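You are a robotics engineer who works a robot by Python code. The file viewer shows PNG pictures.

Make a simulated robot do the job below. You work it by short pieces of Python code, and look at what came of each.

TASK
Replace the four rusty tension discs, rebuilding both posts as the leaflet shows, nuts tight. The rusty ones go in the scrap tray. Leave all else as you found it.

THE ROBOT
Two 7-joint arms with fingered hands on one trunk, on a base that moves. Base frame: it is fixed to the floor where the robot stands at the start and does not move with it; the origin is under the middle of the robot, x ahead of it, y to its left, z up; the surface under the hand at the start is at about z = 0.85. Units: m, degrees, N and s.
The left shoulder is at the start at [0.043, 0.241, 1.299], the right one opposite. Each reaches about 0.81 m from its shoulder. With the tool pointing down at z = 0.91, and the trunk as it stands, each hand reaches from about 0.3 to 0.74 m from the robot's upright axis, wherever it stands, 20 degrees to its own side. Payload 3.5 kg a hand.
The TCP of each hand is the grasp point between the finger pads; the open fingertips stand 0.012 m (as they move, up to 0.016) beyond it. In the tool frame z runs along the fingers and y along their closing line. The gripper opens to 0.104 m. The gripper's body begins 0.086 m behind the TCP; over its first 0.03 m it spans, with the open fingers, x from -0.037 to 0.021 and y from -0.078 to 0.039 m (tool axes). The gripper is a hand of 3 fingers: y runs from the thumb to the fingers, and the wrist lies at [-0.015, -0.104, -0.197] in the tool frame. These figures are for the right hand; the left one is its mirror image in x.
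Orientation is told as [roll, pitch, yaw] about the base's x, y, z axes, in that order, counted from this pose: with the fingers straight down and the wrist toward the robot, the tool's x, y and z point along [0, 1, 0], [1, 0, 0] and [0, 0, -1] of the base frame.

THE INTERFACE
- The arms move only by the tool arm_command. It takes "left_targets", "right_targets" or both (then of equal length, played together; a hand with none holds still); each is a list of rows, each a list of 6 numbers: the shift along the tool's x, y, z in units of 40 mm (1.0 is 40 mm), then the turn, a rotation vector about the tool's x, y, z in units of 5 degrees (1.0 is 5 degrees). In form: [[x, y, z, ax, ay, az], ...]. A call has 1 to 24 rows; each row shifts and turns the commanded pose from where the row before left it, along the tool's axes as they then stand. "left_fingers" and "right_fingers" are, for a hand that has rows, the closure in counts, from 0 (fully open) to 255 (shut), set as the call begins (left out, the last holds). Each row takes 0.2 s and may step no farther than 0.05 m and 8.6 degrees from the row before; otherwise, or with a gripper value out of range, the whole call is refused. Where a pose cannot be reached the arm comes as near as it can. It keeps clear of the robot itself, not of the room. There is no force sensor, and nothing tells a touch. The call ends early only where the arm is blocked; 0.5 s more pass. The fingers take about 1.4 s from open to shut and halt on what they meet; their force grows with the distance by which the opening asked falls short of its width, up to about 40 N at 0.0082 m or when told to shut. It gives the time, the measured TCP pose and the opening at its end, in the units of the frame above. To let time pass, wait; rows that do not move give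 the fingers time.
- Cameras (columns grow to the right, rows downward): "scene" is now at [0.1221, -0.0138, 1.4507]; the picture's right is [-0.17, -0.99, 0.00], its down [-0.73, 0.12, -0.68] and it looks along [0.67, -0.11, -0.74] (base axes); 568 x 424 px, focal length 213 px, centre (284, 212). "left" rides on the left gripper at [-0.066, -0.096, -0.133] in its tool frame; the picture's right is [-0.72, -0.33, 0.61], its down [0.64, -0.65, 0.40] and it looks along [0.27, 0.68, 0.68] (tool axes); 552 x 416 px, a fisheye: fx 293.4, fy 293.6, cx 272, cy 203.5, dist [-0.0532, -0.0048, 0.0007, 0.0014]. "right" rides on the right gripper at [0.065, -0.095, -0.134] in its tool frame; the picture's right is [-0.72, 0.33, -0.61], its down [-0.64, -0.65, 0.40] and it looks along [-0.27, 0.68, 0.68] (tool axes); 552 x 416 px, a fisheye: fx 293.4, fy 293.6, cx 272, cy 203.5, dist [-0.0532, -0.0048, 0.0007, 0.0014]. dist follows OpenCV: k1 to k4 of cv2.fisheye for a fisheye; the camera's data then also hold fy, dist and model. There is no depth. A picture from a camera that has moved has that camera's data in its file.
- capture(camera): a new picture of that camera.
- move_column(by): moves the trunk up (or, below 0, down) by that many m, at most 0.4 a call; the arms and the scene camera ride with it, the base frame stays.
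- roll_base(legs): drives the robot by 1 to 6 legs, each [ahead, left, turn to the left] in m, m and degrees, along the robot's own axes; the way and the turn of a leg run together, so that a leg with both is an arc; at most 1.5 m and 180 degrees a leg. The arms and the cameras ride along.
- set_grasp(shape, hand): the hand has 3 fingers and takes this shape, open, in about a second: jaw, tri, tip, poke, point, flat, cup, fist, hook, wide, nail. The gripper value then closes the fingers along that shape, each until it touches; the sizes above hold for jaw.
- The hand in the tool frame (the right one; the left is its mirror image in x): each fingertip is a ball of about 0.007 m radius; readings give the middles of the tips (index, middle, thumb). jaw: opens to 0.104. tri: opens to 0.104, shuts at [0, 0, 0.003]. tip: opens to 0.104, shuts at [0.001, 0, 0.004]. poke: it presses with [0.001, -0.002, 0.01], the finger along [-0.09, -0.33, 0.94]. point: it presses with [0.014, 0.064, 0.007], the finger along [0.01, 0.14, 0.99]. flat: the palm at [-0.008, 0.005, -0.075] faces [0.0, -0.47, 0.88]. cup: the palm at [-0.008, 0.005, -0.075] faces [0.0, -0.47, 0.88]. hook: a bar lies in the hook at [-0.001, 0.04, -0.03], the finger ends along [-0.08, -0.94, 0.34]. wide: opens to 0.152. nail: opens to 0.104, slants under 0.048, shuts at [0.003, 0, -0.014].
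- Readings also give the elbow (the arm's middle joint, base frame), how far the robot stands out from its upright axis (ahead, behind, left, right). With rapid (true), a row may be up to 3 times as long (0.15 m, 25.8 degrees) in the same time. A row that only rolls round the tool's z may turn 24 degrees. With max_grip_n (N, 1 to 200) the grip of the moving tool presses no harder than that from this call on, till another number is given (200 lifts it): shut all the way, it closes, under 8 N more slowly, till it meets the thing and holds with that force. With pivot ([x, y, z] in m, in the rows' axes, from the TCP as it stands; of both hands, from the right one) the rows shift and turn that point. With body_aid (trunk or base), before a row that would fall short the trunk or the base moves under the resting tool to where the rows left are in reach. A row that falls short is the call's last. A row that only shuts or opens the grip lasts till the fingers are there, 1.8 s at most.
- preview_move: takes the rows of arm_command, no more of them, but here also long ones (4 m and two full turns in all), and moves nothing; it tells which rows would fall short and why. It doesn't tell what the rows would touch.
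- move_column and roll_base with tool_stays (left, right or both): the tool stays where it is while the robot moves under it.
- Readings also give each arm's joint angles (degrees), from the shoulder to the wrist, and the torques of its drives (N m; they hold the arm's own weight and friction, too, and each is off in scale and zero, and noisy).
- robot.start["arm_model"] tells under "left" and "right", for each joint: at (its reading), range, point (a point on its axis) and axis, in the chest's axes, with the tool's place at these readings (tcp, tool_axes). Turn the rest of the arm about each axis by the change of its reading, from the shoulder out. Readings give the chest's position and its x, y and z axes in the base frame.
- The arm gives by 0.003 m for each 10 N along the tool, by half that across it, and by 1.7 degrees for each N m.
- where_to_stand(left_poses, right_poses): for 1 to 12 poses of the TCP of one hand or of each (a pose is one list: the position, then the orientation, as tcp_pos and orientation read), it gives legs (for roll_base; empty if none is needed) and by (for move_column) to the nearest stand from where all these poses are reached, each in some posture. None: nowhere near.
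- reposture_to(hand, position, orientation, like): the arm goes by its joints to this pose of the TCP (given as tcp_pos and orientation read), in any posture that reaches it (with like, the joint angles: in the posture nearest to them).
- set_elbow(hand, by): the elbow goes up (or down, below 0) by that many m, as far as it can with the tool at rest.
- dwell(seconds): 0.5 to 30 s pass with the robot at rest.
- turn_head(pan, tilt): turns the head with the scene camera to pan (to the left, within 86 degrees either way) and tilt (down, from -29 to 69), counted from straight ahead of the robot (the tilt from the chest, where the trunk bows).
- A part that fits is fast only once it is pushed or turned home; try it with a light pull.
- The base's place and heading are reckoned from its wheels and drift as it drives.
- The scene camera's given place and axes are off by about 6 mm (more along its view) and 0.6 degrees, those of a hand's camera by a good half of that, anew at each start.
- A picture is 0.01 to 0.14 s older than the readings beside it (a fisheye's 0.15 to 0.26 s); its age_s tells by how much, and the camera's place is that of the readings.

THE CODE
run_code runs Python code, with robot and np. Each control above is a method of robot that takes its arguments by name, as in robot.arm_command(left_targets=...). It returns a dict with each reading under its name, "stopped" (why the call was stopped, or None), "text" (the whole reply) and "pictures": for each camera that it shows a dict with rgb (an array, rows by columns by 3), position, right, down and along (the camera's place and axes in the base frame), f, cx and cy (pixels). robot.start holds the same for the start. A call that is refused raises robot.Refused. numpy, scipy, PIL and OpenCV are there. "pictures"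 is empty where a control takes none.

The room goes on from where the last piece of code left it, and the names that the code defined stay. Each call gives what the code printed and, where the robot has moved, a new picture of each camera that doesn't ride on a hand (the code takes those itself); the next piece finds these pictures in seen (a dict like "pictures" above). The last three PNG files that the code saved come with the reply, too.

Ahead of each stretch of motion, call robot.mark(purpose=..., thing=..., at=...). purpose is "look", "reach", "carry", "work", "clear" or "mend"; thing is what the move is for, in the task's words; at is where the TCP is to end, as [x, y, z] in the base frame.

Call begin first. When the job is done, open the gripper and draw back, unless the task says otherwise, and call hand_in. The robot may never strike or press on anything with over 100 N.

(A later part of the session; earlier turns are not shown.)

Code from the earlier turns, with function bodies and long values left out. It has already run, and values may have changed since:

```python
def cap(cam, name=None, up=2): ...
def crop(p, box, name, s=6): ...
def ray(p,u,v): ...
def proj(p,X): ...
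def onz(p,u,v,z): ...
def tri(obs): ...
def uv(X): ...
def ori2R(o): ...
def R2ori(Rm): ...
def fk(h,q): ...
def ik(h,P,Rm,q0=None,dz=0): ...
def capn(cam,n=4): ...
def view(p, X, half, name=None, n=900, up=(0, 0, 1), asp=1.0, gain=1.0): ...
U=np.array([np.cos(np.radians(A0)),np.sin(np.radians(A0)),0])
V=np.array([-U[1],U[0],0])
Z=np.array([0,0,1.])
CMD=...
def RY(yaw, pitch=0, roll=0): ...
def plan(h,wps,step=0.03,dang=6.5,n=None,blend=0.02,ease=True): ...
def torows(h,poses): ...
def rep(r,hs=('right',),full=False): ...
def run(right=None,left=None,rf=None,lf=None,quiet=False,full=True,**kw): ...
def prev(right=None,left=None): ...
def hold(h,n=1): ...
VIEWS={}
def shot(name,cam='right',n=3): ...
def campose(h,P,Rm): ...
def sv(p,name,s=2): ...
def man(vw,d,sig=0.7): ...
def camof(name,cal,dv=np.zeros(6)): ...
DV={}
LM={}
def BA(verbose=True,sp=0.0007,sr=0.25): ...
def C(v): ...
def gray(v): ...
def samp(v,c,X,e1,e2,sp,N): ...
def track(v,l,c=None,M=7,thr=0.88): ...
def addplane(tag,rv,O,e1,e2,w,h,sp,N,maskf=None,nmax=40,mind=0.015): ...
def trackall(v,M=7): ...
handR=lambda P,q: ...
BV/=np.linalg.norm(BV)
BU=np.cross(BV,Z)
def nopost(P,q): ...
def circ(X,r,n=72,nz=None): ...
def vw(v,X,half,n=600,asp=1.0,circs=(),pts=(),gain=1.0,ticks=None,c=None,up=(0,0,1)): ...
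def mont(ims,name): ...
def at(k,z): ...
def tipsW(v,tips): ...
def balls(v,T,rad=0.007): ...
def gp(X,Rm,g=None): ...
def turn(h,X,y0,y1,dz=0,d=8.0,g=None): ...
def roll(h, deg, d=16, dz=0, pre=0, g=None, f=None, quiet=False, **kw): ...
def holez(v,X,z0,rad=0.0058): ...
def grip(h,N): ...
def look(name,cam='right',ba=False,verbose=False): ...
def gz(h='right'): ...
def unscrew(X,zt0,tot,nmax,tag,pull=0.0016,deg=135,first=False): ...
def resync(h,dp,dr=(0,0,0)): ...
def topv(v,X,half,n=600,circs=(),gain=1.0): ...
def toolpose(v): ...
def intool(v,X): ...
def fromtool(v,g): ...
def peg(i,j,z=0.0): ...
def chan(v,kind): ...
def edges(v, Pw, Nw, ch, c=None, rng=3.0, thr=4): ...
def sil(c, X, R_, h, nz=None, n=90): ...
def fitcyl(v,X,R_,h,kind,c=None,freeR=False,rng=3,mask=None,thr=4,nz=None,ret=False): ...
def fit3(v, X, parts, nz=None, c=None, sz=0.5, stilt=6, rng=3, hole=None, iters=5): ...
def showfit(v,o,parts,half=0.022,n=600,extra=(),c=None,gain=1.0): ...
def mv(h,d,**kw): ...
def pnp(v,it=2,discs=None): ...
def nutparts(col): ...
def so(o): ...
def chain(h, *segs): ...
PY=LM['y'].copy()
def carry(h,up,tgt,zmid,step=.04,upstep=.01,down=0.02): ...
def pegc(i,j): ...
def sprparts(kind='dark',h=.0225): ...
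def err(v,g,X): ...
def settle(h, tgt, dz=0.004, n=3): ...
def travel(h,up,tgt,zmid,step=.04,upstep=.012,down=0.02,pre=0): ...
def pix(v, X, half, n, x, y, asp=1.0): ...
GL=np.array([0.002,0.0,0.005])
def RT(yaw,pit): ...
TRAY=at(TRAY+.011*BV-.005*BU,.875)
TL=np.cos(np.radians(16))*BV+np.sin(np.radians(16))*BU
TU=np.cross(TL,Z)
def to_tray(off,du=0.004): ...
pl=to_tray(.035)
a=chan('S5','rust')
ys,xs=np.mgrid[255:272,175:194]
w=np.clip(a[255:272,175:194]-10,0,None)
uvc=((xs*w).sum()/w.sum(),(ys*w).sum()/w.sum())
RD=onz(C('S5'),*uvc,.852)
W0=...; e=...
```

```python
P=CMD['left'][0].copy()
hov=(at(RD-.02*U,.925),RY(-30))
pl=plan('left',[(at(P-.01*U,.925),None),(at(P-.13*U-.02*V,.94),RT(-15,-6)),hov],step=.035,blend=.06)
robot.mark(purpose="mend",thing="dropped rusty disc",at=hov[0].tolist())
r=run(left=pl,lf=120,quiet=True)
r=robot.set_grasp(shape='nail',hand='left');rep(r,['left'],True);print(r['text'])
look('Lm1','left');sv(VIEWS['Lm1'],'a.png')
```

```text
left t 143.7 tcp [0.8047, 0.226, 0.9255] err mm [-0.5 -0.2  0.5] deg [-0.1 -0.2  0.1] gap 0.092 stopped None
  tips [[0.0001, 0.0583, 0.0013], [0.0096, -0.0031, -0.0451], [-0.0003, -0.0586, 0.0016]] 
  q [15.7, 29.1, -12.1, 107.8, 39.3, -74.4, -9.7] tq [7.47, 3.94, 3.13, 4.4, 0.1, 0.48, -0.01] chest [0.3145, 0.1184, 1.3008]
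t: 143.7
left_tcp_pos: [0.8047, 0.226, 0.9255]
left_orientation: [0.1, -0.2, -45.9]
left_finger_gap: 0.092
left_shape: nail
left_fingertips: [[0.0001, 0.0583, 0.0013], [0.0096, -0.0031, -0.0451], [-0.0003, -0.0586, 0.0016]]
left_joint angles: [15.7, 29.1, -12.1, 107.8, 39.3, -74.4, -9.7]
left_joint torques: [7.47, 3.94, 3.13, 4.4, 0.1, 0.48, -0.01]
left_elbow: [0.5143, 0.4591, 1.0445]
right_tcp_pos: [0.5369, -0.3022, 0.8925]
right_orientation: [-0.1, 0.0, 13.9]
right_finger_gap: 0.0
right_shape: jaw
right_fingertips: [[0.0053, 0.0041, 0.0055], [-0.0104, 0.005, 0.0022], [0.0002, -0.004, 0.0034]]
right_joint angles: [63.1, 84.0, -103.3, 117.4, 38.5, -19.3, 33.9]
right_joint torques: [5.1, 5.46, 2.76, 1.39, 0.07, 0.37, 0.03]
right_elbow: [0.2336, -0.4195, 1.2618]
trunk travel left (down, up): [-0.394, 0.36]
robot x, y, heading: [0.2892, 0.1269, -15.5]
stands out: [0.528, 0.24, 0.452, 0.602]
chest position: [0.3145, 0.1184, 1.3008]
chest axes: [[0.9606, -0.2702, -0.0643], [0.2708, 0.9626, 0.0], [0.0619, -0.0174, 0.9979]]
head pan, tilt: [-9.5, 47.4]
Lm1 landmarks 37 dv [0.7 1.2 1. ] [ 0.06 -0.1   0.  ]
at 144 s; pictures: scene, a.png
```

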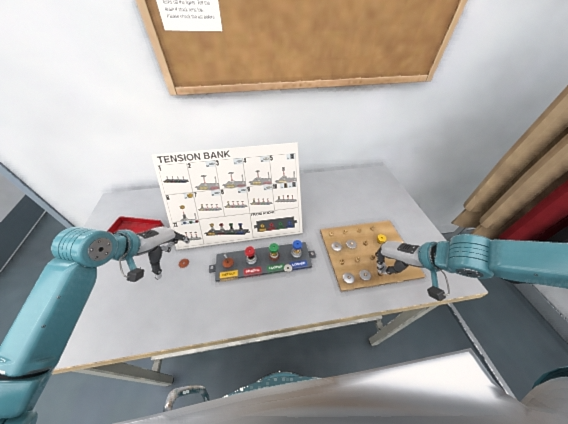

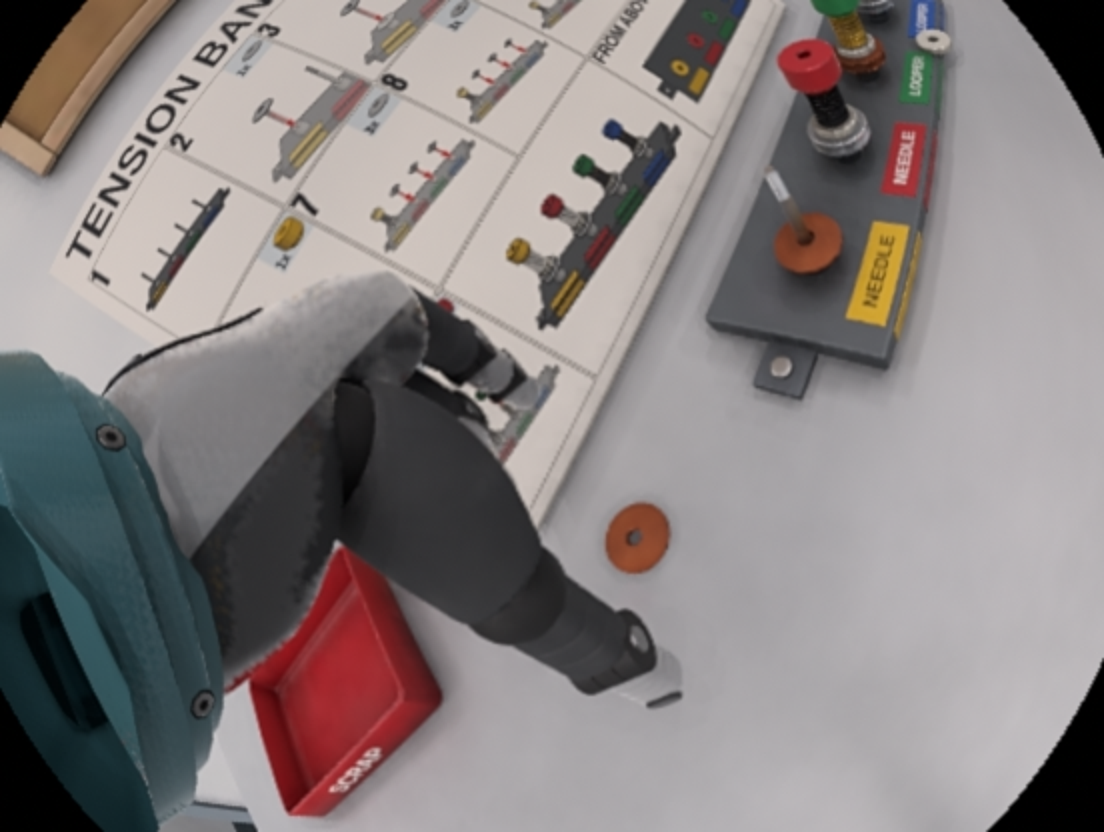

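```python
o=fitcyl('Lm1',at(RD,.8495),.016,.001,'rust',freeR=True,rng=8);print(o)
o=fitcyl('Lm1',o[0],.016,.001,'rust',freeR=True);print(o)
Q,e=tri([(C('Lm1'),*proj(C('Lm1'),o[0])),(C('S5'),*uvc)]);print(Q,e)
RD=o[0].copy()
tgt=(at(RD,.872),RY(-30))
r=run(left=chain('left',lambda:plan('left',[(at(RD,.895),None),(at(RD,.877),None)],step=.012),lambda:settle('left',tgt,.005,2)),lf=150)
look('Lm2','left');T=tipsW('Lm2',r['left_fingertips']);print(T,intool('Lm2',RD))
mont([vw('Lm1',RD,.025,n=500,circs=[(RD,.016)],gain=1.2),vw('Lm2',RD+.012*Z,.045,n=900,circs=[(RD,.016)]+balls('Lm2',T),gain=1.2)],'a.png')
```

```text
(array([0.828 , 0.2216, 0.8495]), np.float64(0.015276797086196482), 86, 0.06502267835674885)
(array([0.828 , 0.2216, 0.8495]), np.float64(0.01527679706765835), 86, 0.06502404005897885)
[0.8279 0.2216 0.8483] [array([0.7, 0.3]), array([-0. , -0.2])]
left t 148.5 tcp [0.8292, 0.221, 0.8715] err mm [ 1.2 -0.6 -0.5] deg [-0.1 -0.1  0.1] gap 0.0427 stopped None
  tips [[-0.0004, 0.0295, -0.0141], [0.0094, -0.0038, -0.0468], [-0.0002, -0.0291, -0.0144]] 
  q [17.6, 26.0, -15.0, 94.4, 38.5, -64.9, -15.9] tq [8.04, 4.16, 3.17, 4.78, 0.2, 0.59, -0.02] chest [0.3145, 0.1184, 1.3008]
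Lm2 landmarks 24 dv [ 2.4 -0.5  1.1] [ 0.06 -0.11  0.  ]
[[0.8505 0.1995 0.8872]
 [0.8344 0.2303 0.9199]
 [0.81   0.2418 0.8874]] [-0.0014 -0.0021  0.0236]
at 149 s; pictures: scene, a.png
```

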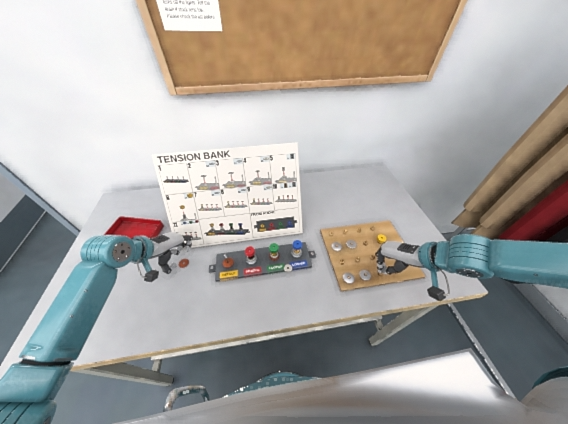

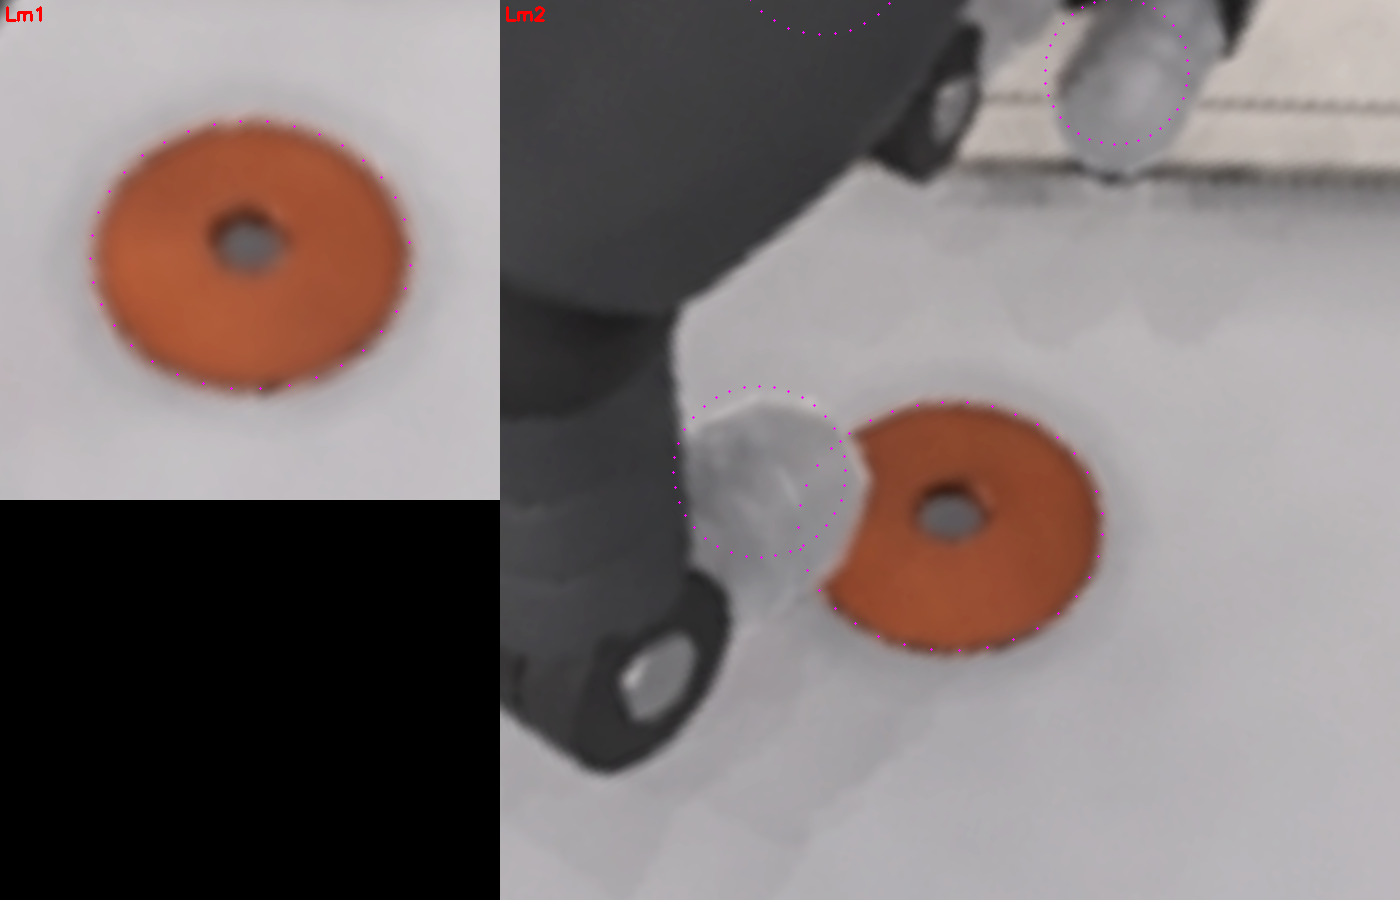

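```python
Rm=CMD['left'][1];P=CMD['left'][0]+Rm@np.array([-.0004,-.0012,0])
r=run(left=[(P-z*Z,Rm) for z in(.004,.012,.019,.024,.027,.029,.030)])
look('Lm3','left');T=tipsW('Lm3',r['left_fingertips']);print(T,intool('Lm3',RD))
mont([vw('Lm3',RD+.005*Z,.04,n=900,circs=[(RD,.016)]+balls('Lm3',T),gain=1.3)],'a.png')
```

```text
left t 150.3 tcp [0.8281, 0.2211, 0.8436] err mm [ 1.3 -1.1  1.6] deg [-0.1 -0.3  0.1] gap 0.0427 stopped None
  tips [[-0.0014, 0.0277, -0.0143], [0.0094, -0.0038, -0.0468], [-0.0015, -0.029, -0.0154]] 
  q [16.7, 25.0, -15.7, 89.9, 38.5, -60.2, -18.5] tq [7.38, 3.41, 2.48, 3.84, 0.15, 0.28, 0.02] chest [0.3143, 0.1184, 1.3008]
Lm3 landmarks 20 dv [2.1 0.3 1.7] [ 0.   -0.21  0.  ]
[[0.8471 0.2016 0.8581]
 [0.8329 0.2317 0.8905]
 [0.8077 0.2423 0.859 ]] [-0.0013 -0.     -0.0058]
at 150 s; pictures: scene, a.png
```

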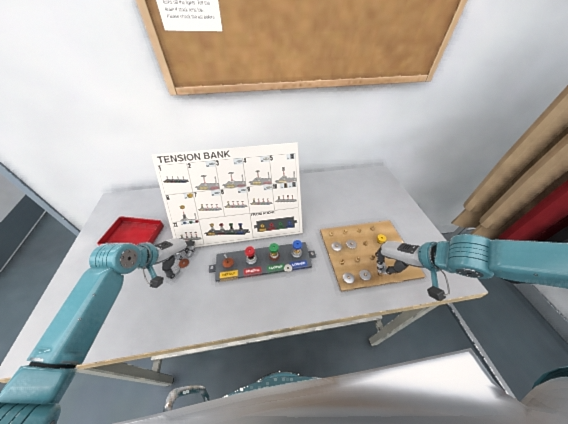

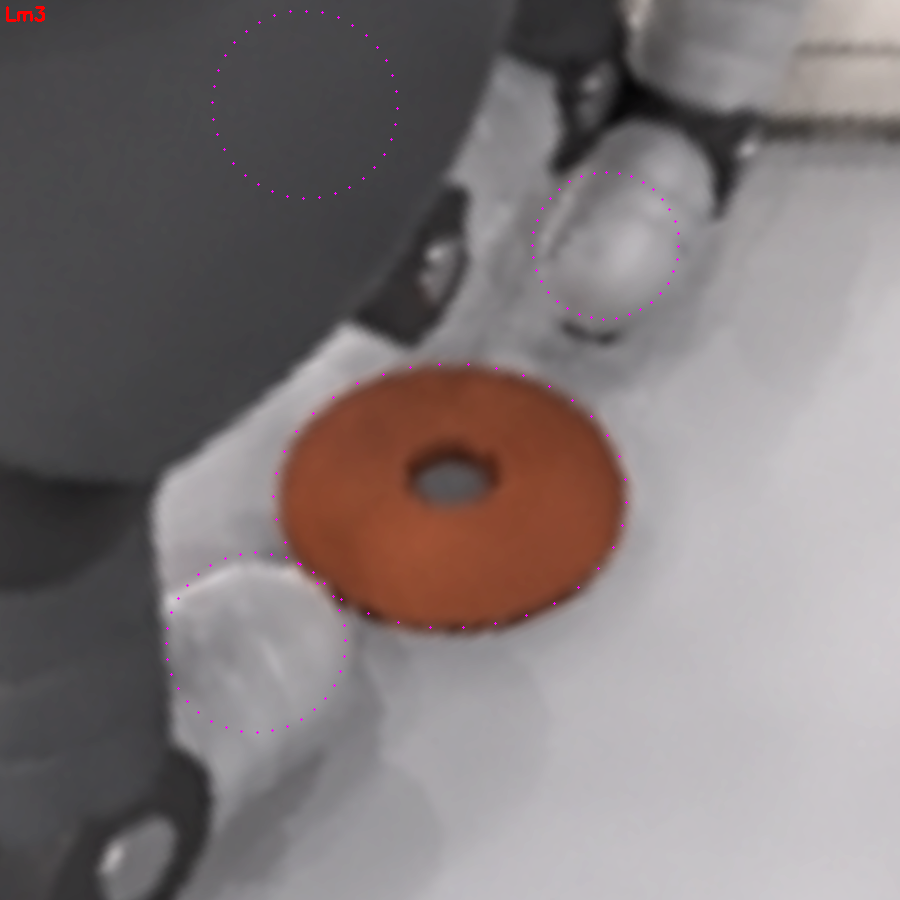

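```python
r=run(left=hold('left'),lf=255,max_grip_n=5)
look('Lm4','left')
r=run(left=mv('left',.024*Z,n=3))
look('Lm5','left');T=tipsW('Lm5',r['left_fingertips'])
g=intool('Lm4',RD)
mont([vw(v,fromtool(v,g)+.003*Z,.035,n=750,circs=[(fromtool(v,g),.016)],gain=1.3) for v in('Lm4','Lm5')],'a.png')
```

```text
left t 151.0 tcp [0.828, 0.221, 0.8434] err mm [ 1.2 -1.2  1.4] deg [-0.1 -0.3  0.1] gap 0.0329 stopped None
  tips [[-0.0024, 0.0208, -0.0148], [0.0094, -0.0038, -0.0468], [-0.0007, -0.0244, -0.0151]] 
  q [16.7, 25.0, -15.7, 89.9, 38.5, -60.2, -18.5] tq [6.82, 3.4, 2.23, 4.14, 0.01, 0.15, 0.04] chest [0.3143, 0.1183, 1.3008]
Lm4 landmarks 20 dv [2.4 0.1 1.7] [-0.02 -0.21 -0.  ]
left t 152.1 tcp [0.827, 0.2223, 0.8656] err mm [ 0.2  0.1 -0.4] deg [-0.1 -0.1  0.1] gap 0.0245 stopped None
  tips [[-0.0022, 0.0188, -0.0128], [0.0094, -0.0028, -0.0516], [-0.0023, -0.0224, -0.014]] 
  q [17.1, 26.2, -15.1, 94.0, 38.7, -64.0, -16.2] tq [8.55, 4.05, 2.97, 4.79, 0.15, 0.4, 0.02] chest [0.3145, 0.1184, 1.3008]
Lm5 landmarks 25 dv [ 1.3  0.9 -0.4] [ 0.05 -0.14  0.01]
at 152 s; pictures: scene, a.png
```

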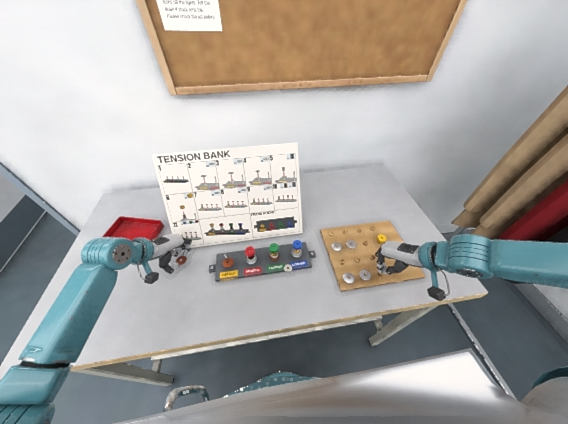

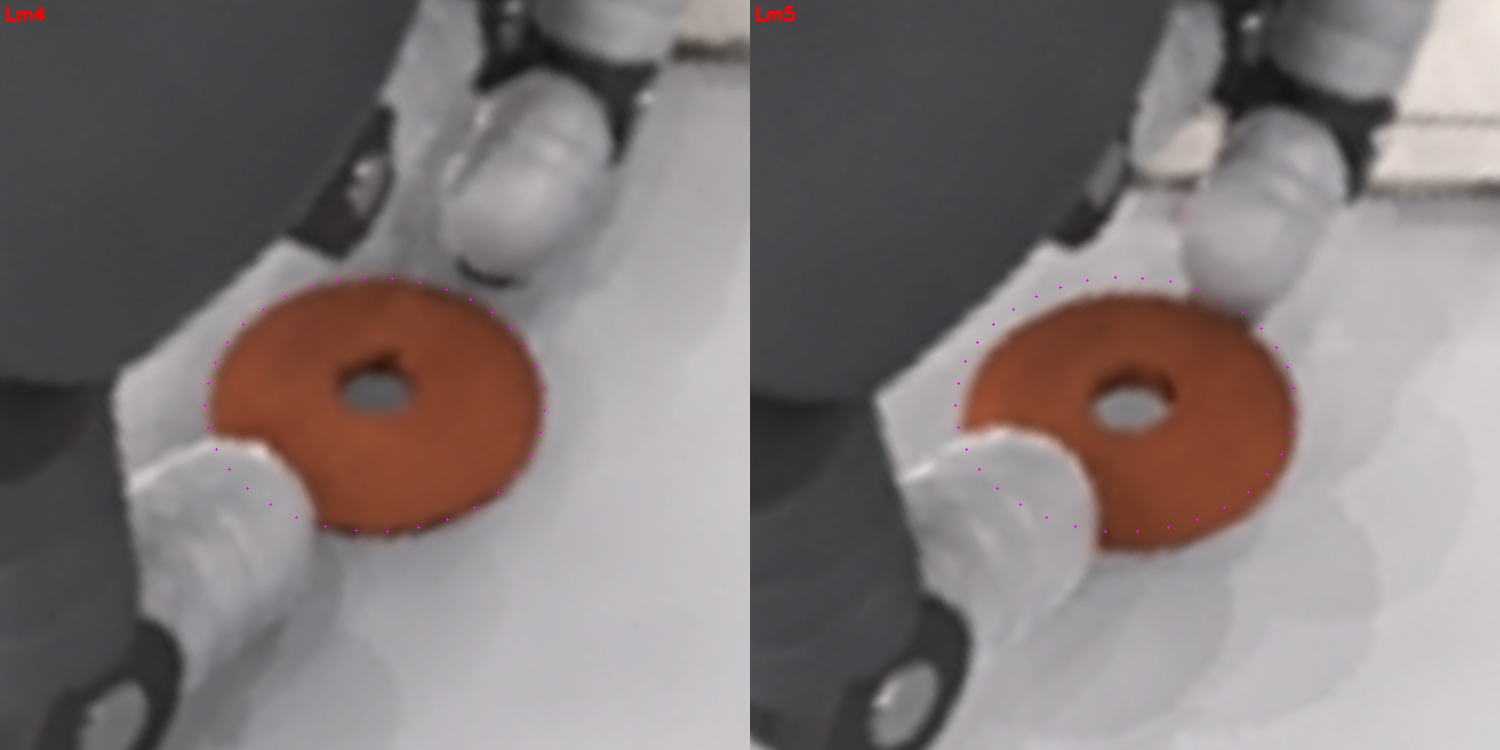

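```python
r=robot.dwell(seconds=4);rep(r,['left'],True)
look('Lm6','left')
mont([vw(v,fromtool(v,g)+.003*Z,.035,n=750,circs=[(fromtool(v,g),.016)],gain=1.3) for v in('Lm5','Lm6')],'a.png')
```

```text
left t 156.1 tcp [0.8271, 0.2223, 0.8655] err mm [ 0.3  0.1 -0.5] deg [-0.1 -0.2  0.1] gap 0.0244 stopped None
  tips [[-0.0022, 0.0188, -0.0128], [0.0092, -0.0029, -0.0571], [-0.0023, -0.0218, -0.0136]] 
  q [17.2, 26.2, -15.1, 94.0, 38.7, -64.0, -16.2] tq [8.17, 3.88, 3.14, 5.0, 0.13, 0.49, 0.01] chest [0.3145, 0.1184, 1.3008]
Lm6 landmarks 25 dv [1.6 1.1 0.5] [ 0.05 -0.12 -0.01]
at 156 s; pictures: scene, a.png
```

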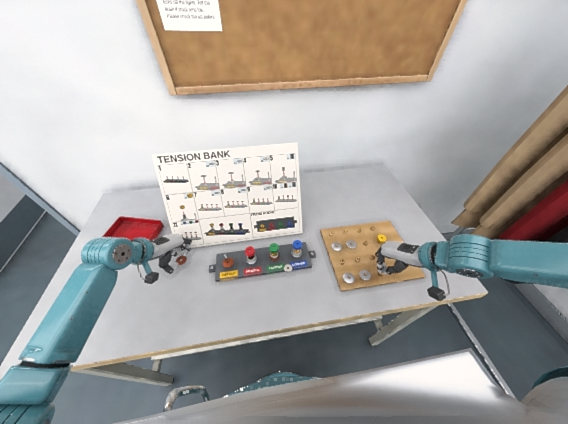

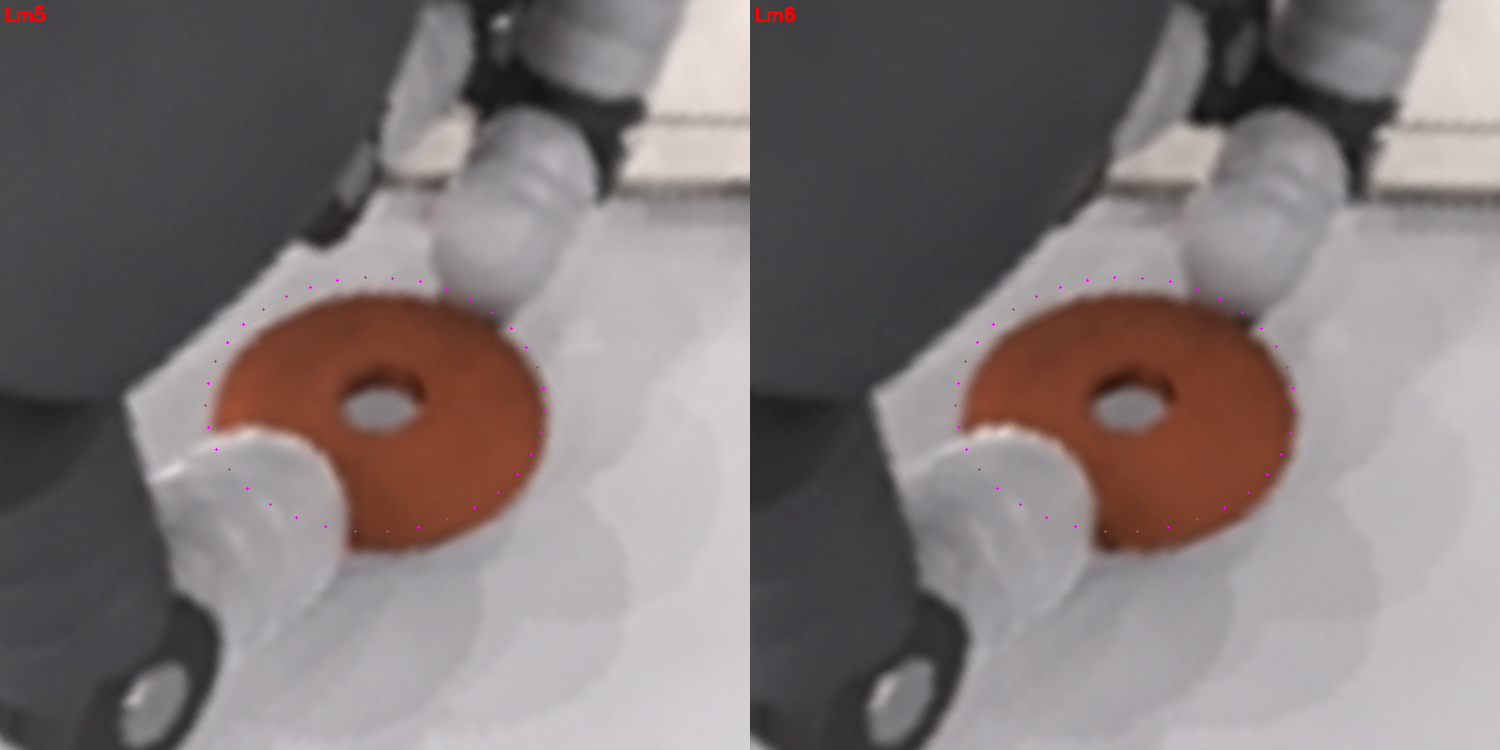

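```python
GNL=np.array([-0.001,-0.001,-0.004])
def tray_pose(off,yaw=-25,pit=-14,z=.870): return gp(at(TRAY+off*TL+.008*TU,z),RT(yaw,pit),GNL)
def to_tray(tgt,z0=.94):
    P=CMD['left'][0].copy();wp=[(at(P,max(z0,P[2]+.01)),None)]
    if (P-PY)@V<.1: wp=[(at(P+.02*V,max(.965,P[2]+.01)),None),(at(PY+.17*V+.015*U,.955),RT(-28,-5))]
    return plan('left',wp+[(at(tgt[0]-.085*U+.0*V,.935),RT(-25,-11)),(tgt[0]+.04*Z-.005*U,tgt[1]),tgt],step=.03,blend=.05)
for off in(.03,):
  for yaw,pit in((-25,-14),(-15,-14),(-16,-18)):
    print(off,yaw,pit);prev(left=to_tray(tray_pose(off,yaw,pit)))
```

```text
0.03 -25 -14
left hand would fall short: row 14, 15, 16 (row 14: the arm is stretched; short by 0.013 m and 0.0 degrees; the last pose is in reach with the trunk moved by -0.15 m; with body_aid the robot looks for a place from which the rows are in reach)
left fingertips at the last pose, as now bent (base frame): [[1.043, 0.368, 0.883], [1.026, 0.397, 0.921], [1.013, 0.394, 0.874]]
0.03 -15 -14
left hand would fall short: row 15, 16 (row 15: the arm is stretched; short by 0.009 m and 0.0 degrees; the last pose is in reach with the trunk moved by -0.1 m; with body_aid the robot looks for a place from which the rows are in reach)
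left fingertips at the last pose, as now bent (base frame): [[1.045, 0.371, 0.884], [1.023, 0.397, 0.921], [1.01, 0.391, 0.875]]
0.03 -16 -18
left hand would fall short: row 15, 16 (row 15: the arm is stretched; short by 0.008 m and 0.0 degrees; the last pose is in reach with the trunk moved by -0.1 m; with body_aid the robot looks for a place from which the rows are in reach)
left fingertips at the last pose, as now bent (base frame): [[1.044, 0.371, 0.885], [1.02, 0.399, 0.92], [1.01, 0.392, 0.873]]
at 156 s; pictures: scene
```

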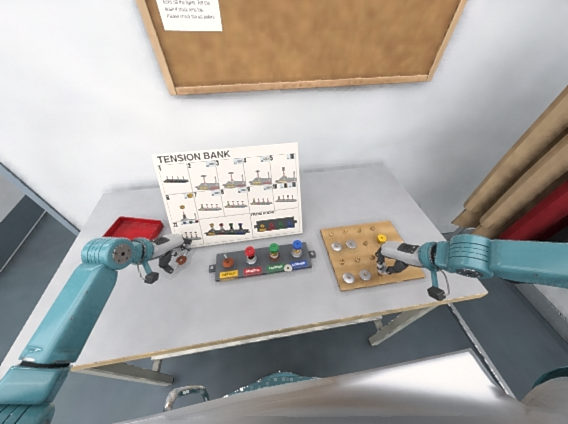

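```python
tgt=tray_pose(.005,-13,-15,.872);pl=to_tray(tgt)
t=robot.preview_move(left_targets=torows('left',pl))['text'];print(t)
if t.startswith('every'):
    robot.mark(purpose="mend",thing="dropped rusty disc",at=tgt[0].tolist())
    r=run(left=pl)
    shot('Lt2','left');sv(VIEWS['Lt2'],'a.png')
```

```text
every row is in reach
left fingertips at the last pose, as now bent (base frame): [[1.032, 0.35, 0.886], [1.009, 0.376, 0.923], [0.997, 0.369, 0.876]]
left t 159.8 tcp [1.0192, 0.3591, 0.87] err mm [ 0.2 -0.4  1.6] deg [ 0.2 -0.   0.1] gap 0.0244 stopped None
  tips [[-0.0022, 0.0188, -0.0128], [0.0092, -0.0029, -0.0571], [-0.0023, -0.0218, -0.0136]] 
  q [44.5, 25.6, -1.5, 35.2, 62.5, -40.6, -56.8] tq [12.42, 5.04, 1.72, 4.91, 0.48, 0.39, 0.0] chest [0.3131, 0.1183, 1.3008]
at 160 s; pictures: scene, a.png
```

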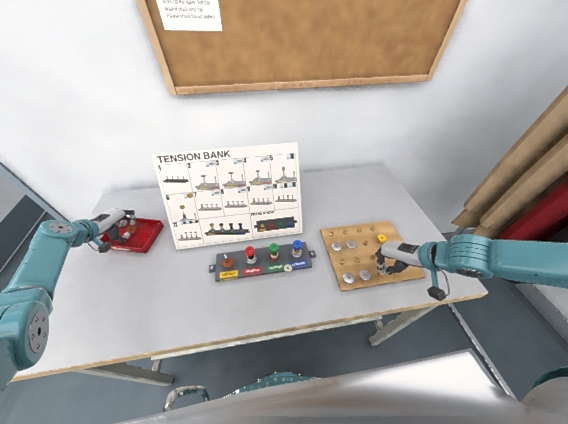

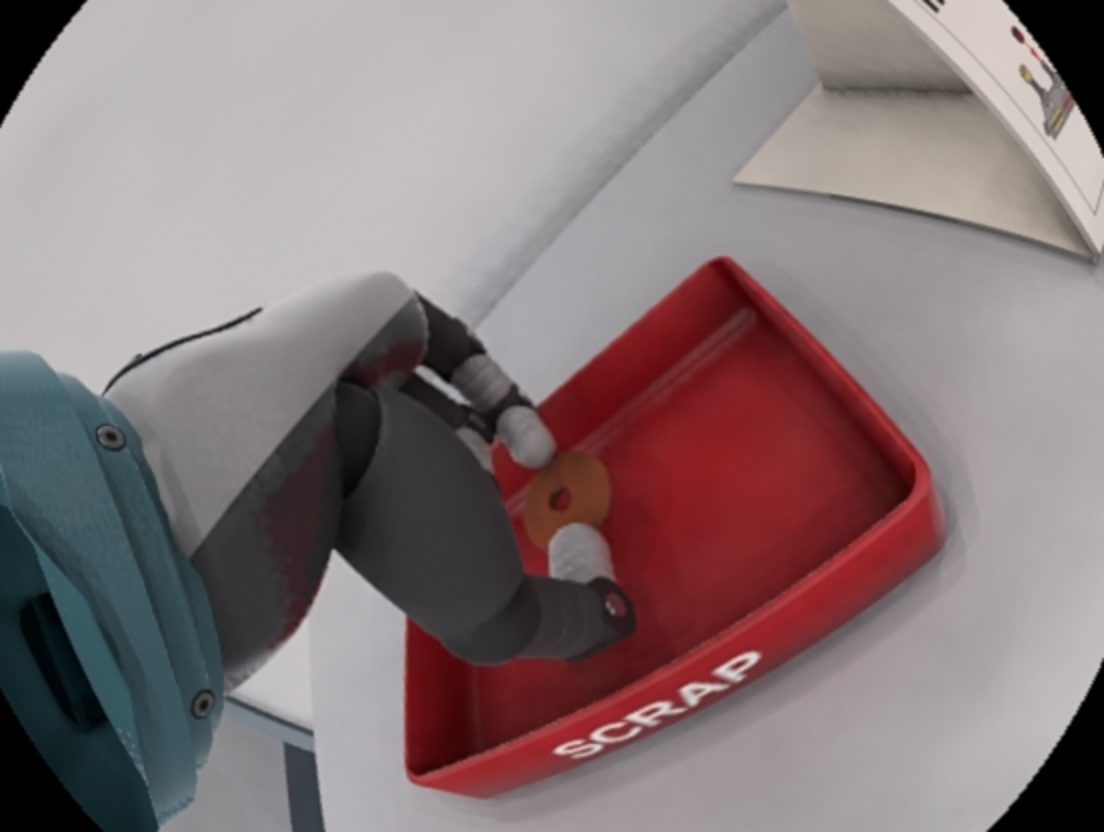

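```python
GPL=np.array([-0.0022,-0.0005,-0.006])   # where a rim top should lie in the left tool frame before the pinch
def from_tray(tgt):
    P=CMD['left'][0].copy();t2=(tgt[0]+.005*Z,tgt[1])
    return chain('left',lambda:plan('left',[(at(P-.008*U,.92),None),(at(P-.11*U-.02*V,.94),RT(-20,-8)),(at(PY+.15*V+.01*U,.955),RT(-28,-2)),(at(tgt[0],.955),tgt[1]),(at(tgt[0],.915),None)],step=.035,blend=.04),
        lambda:plan('left',[t2],step=.012,ease=False),lambda:settle('left',tgt,.005,2))
robot.mark(purpose="clear",thing="rusty disc in scrap tray",at=CMD['left'][0].tolist())
r=run(left=hold('left',2),lf=150,quiet=True)
shot('Lt3','left');sv(VIEWS['Lt3'],'a.png')
tgt=gp(at(PY,.8735+.022),RY(-30),GPL);pl=from_tray(tgt)
pr=plan('right',[(at(CMD['right'][0],.925),None),(at(LM['d1'],.925),RY(30))],step=.02)
robot.mark(purpose="reach",thing="lower rusty disc, yellow post",at=tgt[0].tolist())
r=run(left=pl,right=pr)
look('Ld4','left');T=tipsW('Ld4',r['left_fingertips'])
o=fitcyl('Ld4',at(PY,.8735),.0156,.001,'rust',freeR=True,rng=5);print(o,PY)
mont([vw('Ld4',at(PY,.895),.04,n=900,circs=[(at(PY,.8735),.016)]+balls('Ld4',T),gain=1.3)],'b.png')
d=err('Ld4',GPL,at(PY,.8735))
```

```text
right t 165.7 tcp [0.5633, -0.2077, 0.9255] err mm [-4.  -0.7  0.5] deg [-0.1 -0.  -0.1] gap 0.0 stopped None
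  tips [[0.0053, 0.0041, 0.0055], [-0.0104, 0.005, 0.0022], [0.0002, -0.004, 0.0034]] 
  q [67.7, 74.5, -103.4, 130.8, 25.4, -39.7, 54.4] tq [6.09, 3.64, 2.92, 2.2, -0.11, 0.25, 0.08] chest [0.3131, 0.1182, 1.3012]
left t 165.7 tcp [0.7615, 0.0952, 0.8873] err mm [ 2.  -0.6 -2.2] deg [-0.2 -0.1 -0.1] gap 0.0426 stopped None
  tips [[-0.0011, 0.0285, -0.014], [0.0093, -0.0035, -0.0464], [-0.0016, -0.0306, -0.0155]] 
  q [19.0, 15.7, -29.7, 103.8, 19.9, -71.5, 3.6] tq [7.59, -0.26, 2.23, 4.92, -0.12, 0.58, 0.03] chest [0.3131, 0.1182, 1.3012]
Ld4 landmarks 33 dv [2.8 0.8 0.5] [-0.05  0.02  0.04]
(array([0.7567, 0.0951, 0.8735]), np.float64(0.016076863422718763), 71, 0.23501756673193752) [0.7576 0.0947 0.9227]
Ld4 part at [0.7604 0.0955 0.896 ] to target mm [ -2.8  -0.9 -22.5]
at 166 s; pictures: scene, a.png, b.png
```

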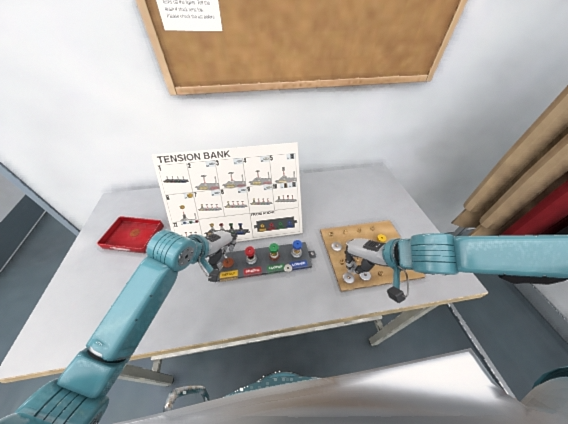

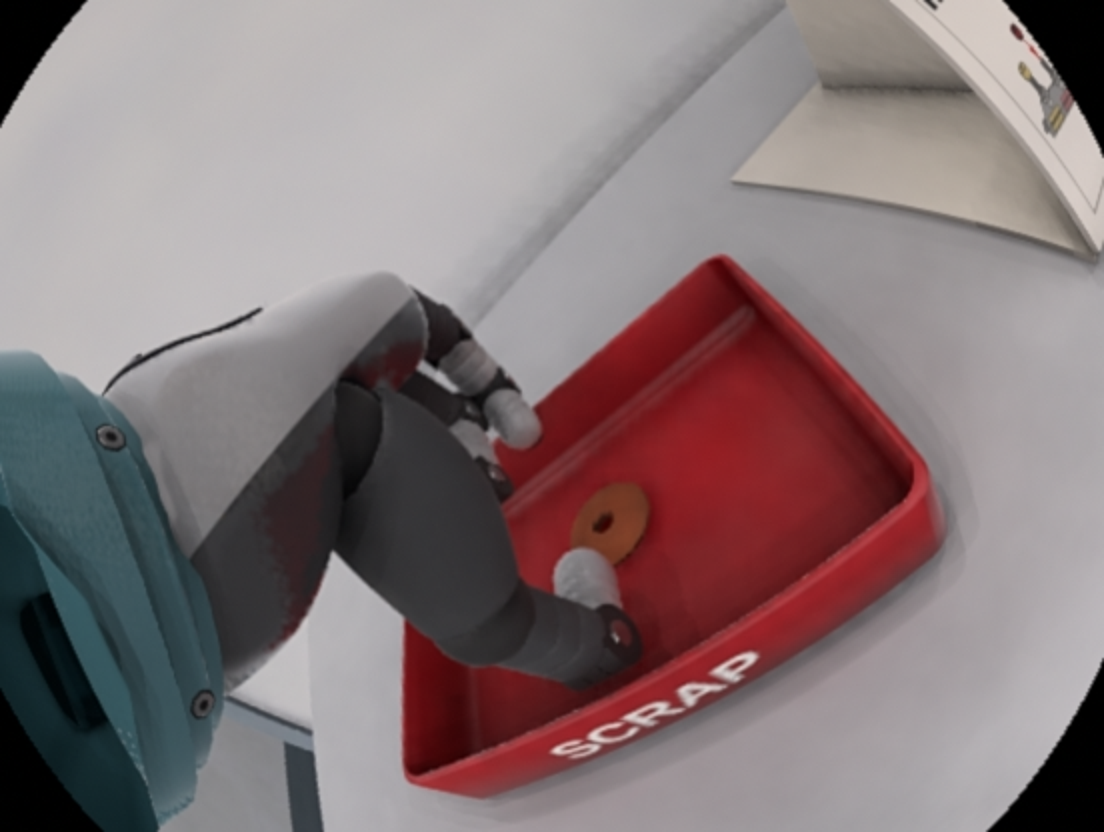

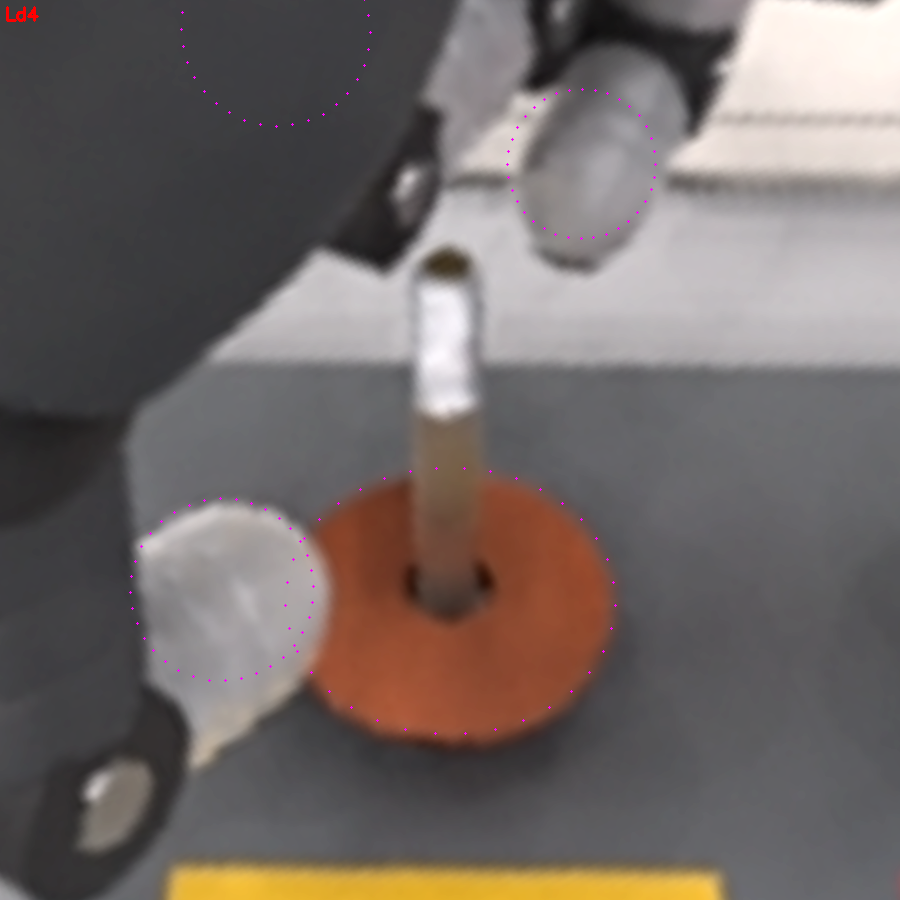

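```python
P,Rm=CMD['left'];dd=np.array([d[0],d[1],0])*.7
r=run(left=[(P+dd*k-z*Z,Rm) for k,z in((.6,.002),(1,.008),(1,.015),(1,.020),(1,.0225),(1,.023))])
r=robot.set_grasp(shape='nail',hand='right');rep(r,['right'],True)
look('Ld5','left');T=tipsW('Ld5',r['left_fingertips']);d=err('Ld5',GPL,at(PY,.8728))
look('Rd0')
mont([vw('Ld5',at(PY,.885),.04,n=750,circs=[(at(PY,.8728),.016)]+balls('Ld5',T),gain=1.3),vw('Rd0',at(PY,.89),.06,n=750,pts=[at(PY,.917),at(PY,.8728)])],'b.png')
```

```text
left t 167.3 tcp [0.7579, 0.0969, 0.8649] err mm [ 0.3  1.7 -1.6] deg [-0.1  0.  -0.1] gap 0.0426 stopped None
  tips [[-0.0011, 0.0285, -0.014], [0.0093, -0.0035, -0.0464], [-0.0016, -0.0306, -0.0155]] 
  q [17.5, 15.6, -30.3, 100.9, 19.2, -67.4, 2.9] tq [7.53, -0.3, 2.1, 4.95, -0.11, 0.59, 0.04] chest [0.3131, 0.1183, 1.3012]
right t 168.2 tcp [0.5634, -0.2076, 0.9255] err mm [-3.9 -0.6  0.5] deg [-0.1 -0.  -0.1] gap 0.0945 stopped None
  tips [[0.0002, 0.0534, 0.0043], [-0.009, -0.006, -0.0429], [-0.0003, -0.0549, 0.0033]] 
  q [67.7, 74.5, -103.4, 130.8, 25.4, -39.7, 54.4] tq [6.29, 3.77, 2.73, 2.48, -0.09, 0.23, 0.07] chest [0.3131, 0.1182, 1.3012]
Ld5 landmarks 32 dv [2.4 1.5 0.2] [-0.03  0.07  0.05]
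Ld5 part at [0.7581 0.0956 0.8727] to target mm [-0.5 -0.9  0.1]
Rd0 landmarks 24 dv [-2.3  0.4 -0.4] [ 0.04 -0.08 -0.09]
at 168 s; pictures: scene, b.png
```

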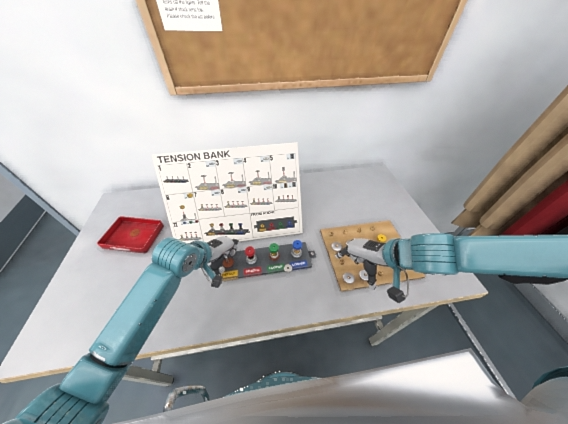

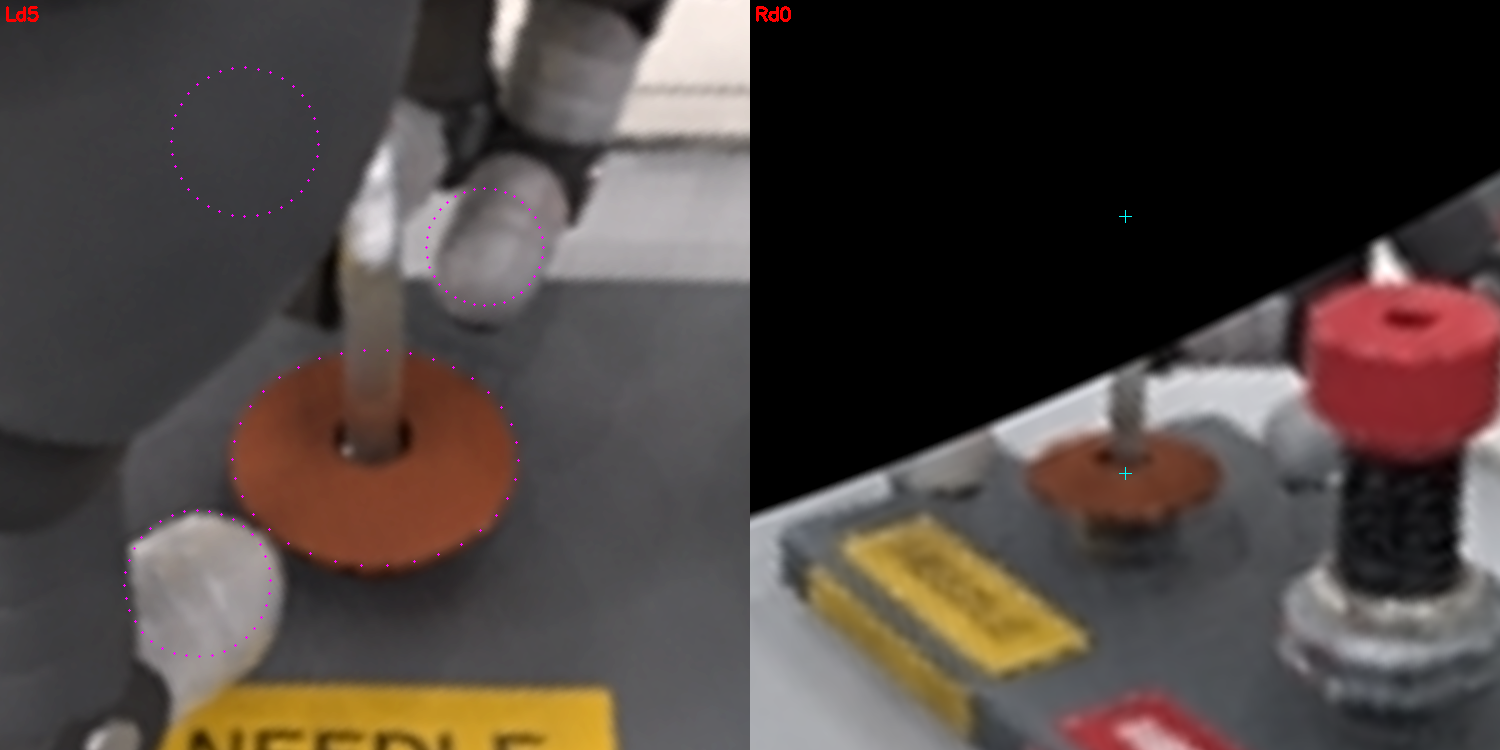

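```python
robot.mark(purpose="carry",thing="lower rusty disc, yellow post",at=(CMD['left'][0]+.058*Z).tolist())
r=run(left=hold('left',2),lf=255,max_grip_n=5)
look('Ld6','left');shot('Rd0b');DV['Rd0b']=DV['Rd0']
mont([vw('Ld6',at(PY,.878),.035,n=750,circs=[(at(PY,.8728),.016)],gain=1.3),vw('Rd0b',at(PY,.88),.04,n=750,pts=[at(PY,.917),at(PY,.8728)])],'a.png')
```

```text
left t 170.3 tcp [0.7585, 0.0955, 0.8661] err mm [ 0.9  0.3 -0.4] deg [-0.2 -0.1 -0.1] gap 0.0244 stopped None
  tips [[-0.0034, 0.0184, -0.0134], [0.0084, -0.0042, -0.0543], [-0.0019, -0.023, -0.0148]] 
  q [17.6, 15.6, -30.2, 101.0, 19.2, -67.5, 2.9] tq [6.45, 0.58, 1.58, 4.44, 0.12, 0.28, 0.02] chest [0.313, 0.1183, 1.3012]
Ld6 landmarks 33 dv [2.6 1.7 1. ] [-0.1   0.02  0.06]
at 172 s; pictures: scene, a.png
```

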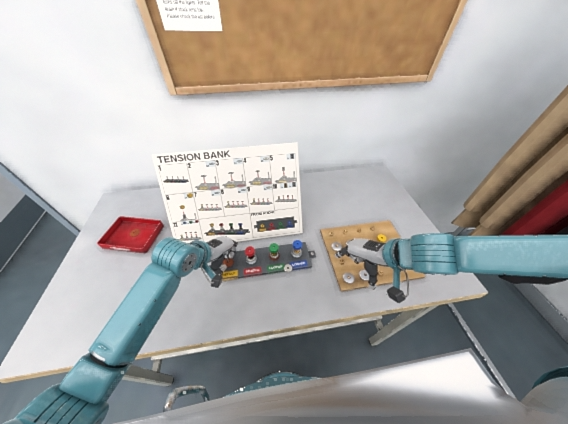

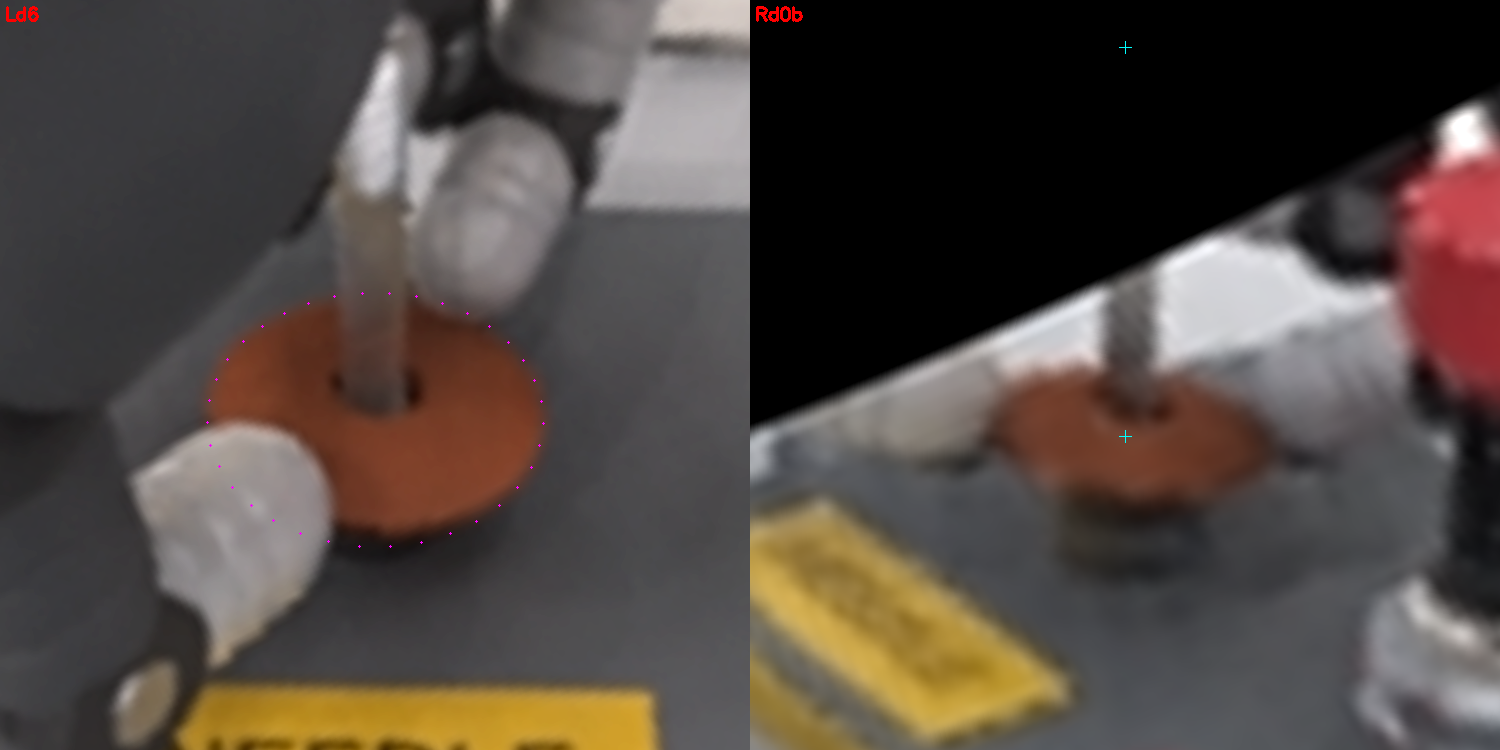

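```python
r=run(left=mv('left',.036*Z,step=.008))
look('Ld7','left');shot('Rd0c');DV['Rd0c']=DV['Rd0']
ims=[vw(v,fromtool(v,GNL)+.003*Z,.035,n=500,circs=[(fromtool(v,GNL),.016)],gain=1.3) for v in('Lm6','Ld6','Ld7')]
mont(ims,'a.png')
```

```text
left t 175.7 tcp [0.7586, 0.0936, 0.9026] err mm [ 1.  -1.6  0.1] deg [-0.1  0.   0.1] gap 0.0234 stopped None
  tips [[-0.002, 0.0187, -0.0137], [0.0087, -0.0026, -0.0562], [-0.0009, -0.0214, -0.0155]] 
  q [19.6, 15.6, -29.7, 106.1, 19.9, -74.2, 4.5] tq [8.39, -1.39, 1.75, 5.73, 0.52, 0.65, 0.14] chest [0.3134, 0.1185, 1.3012]
Ld7 landmarks 35 dv [ 2.1 -0.2 -0. ] [-0.05  0.06  0.08]
at 177 s; pictures: scene, a.png
```

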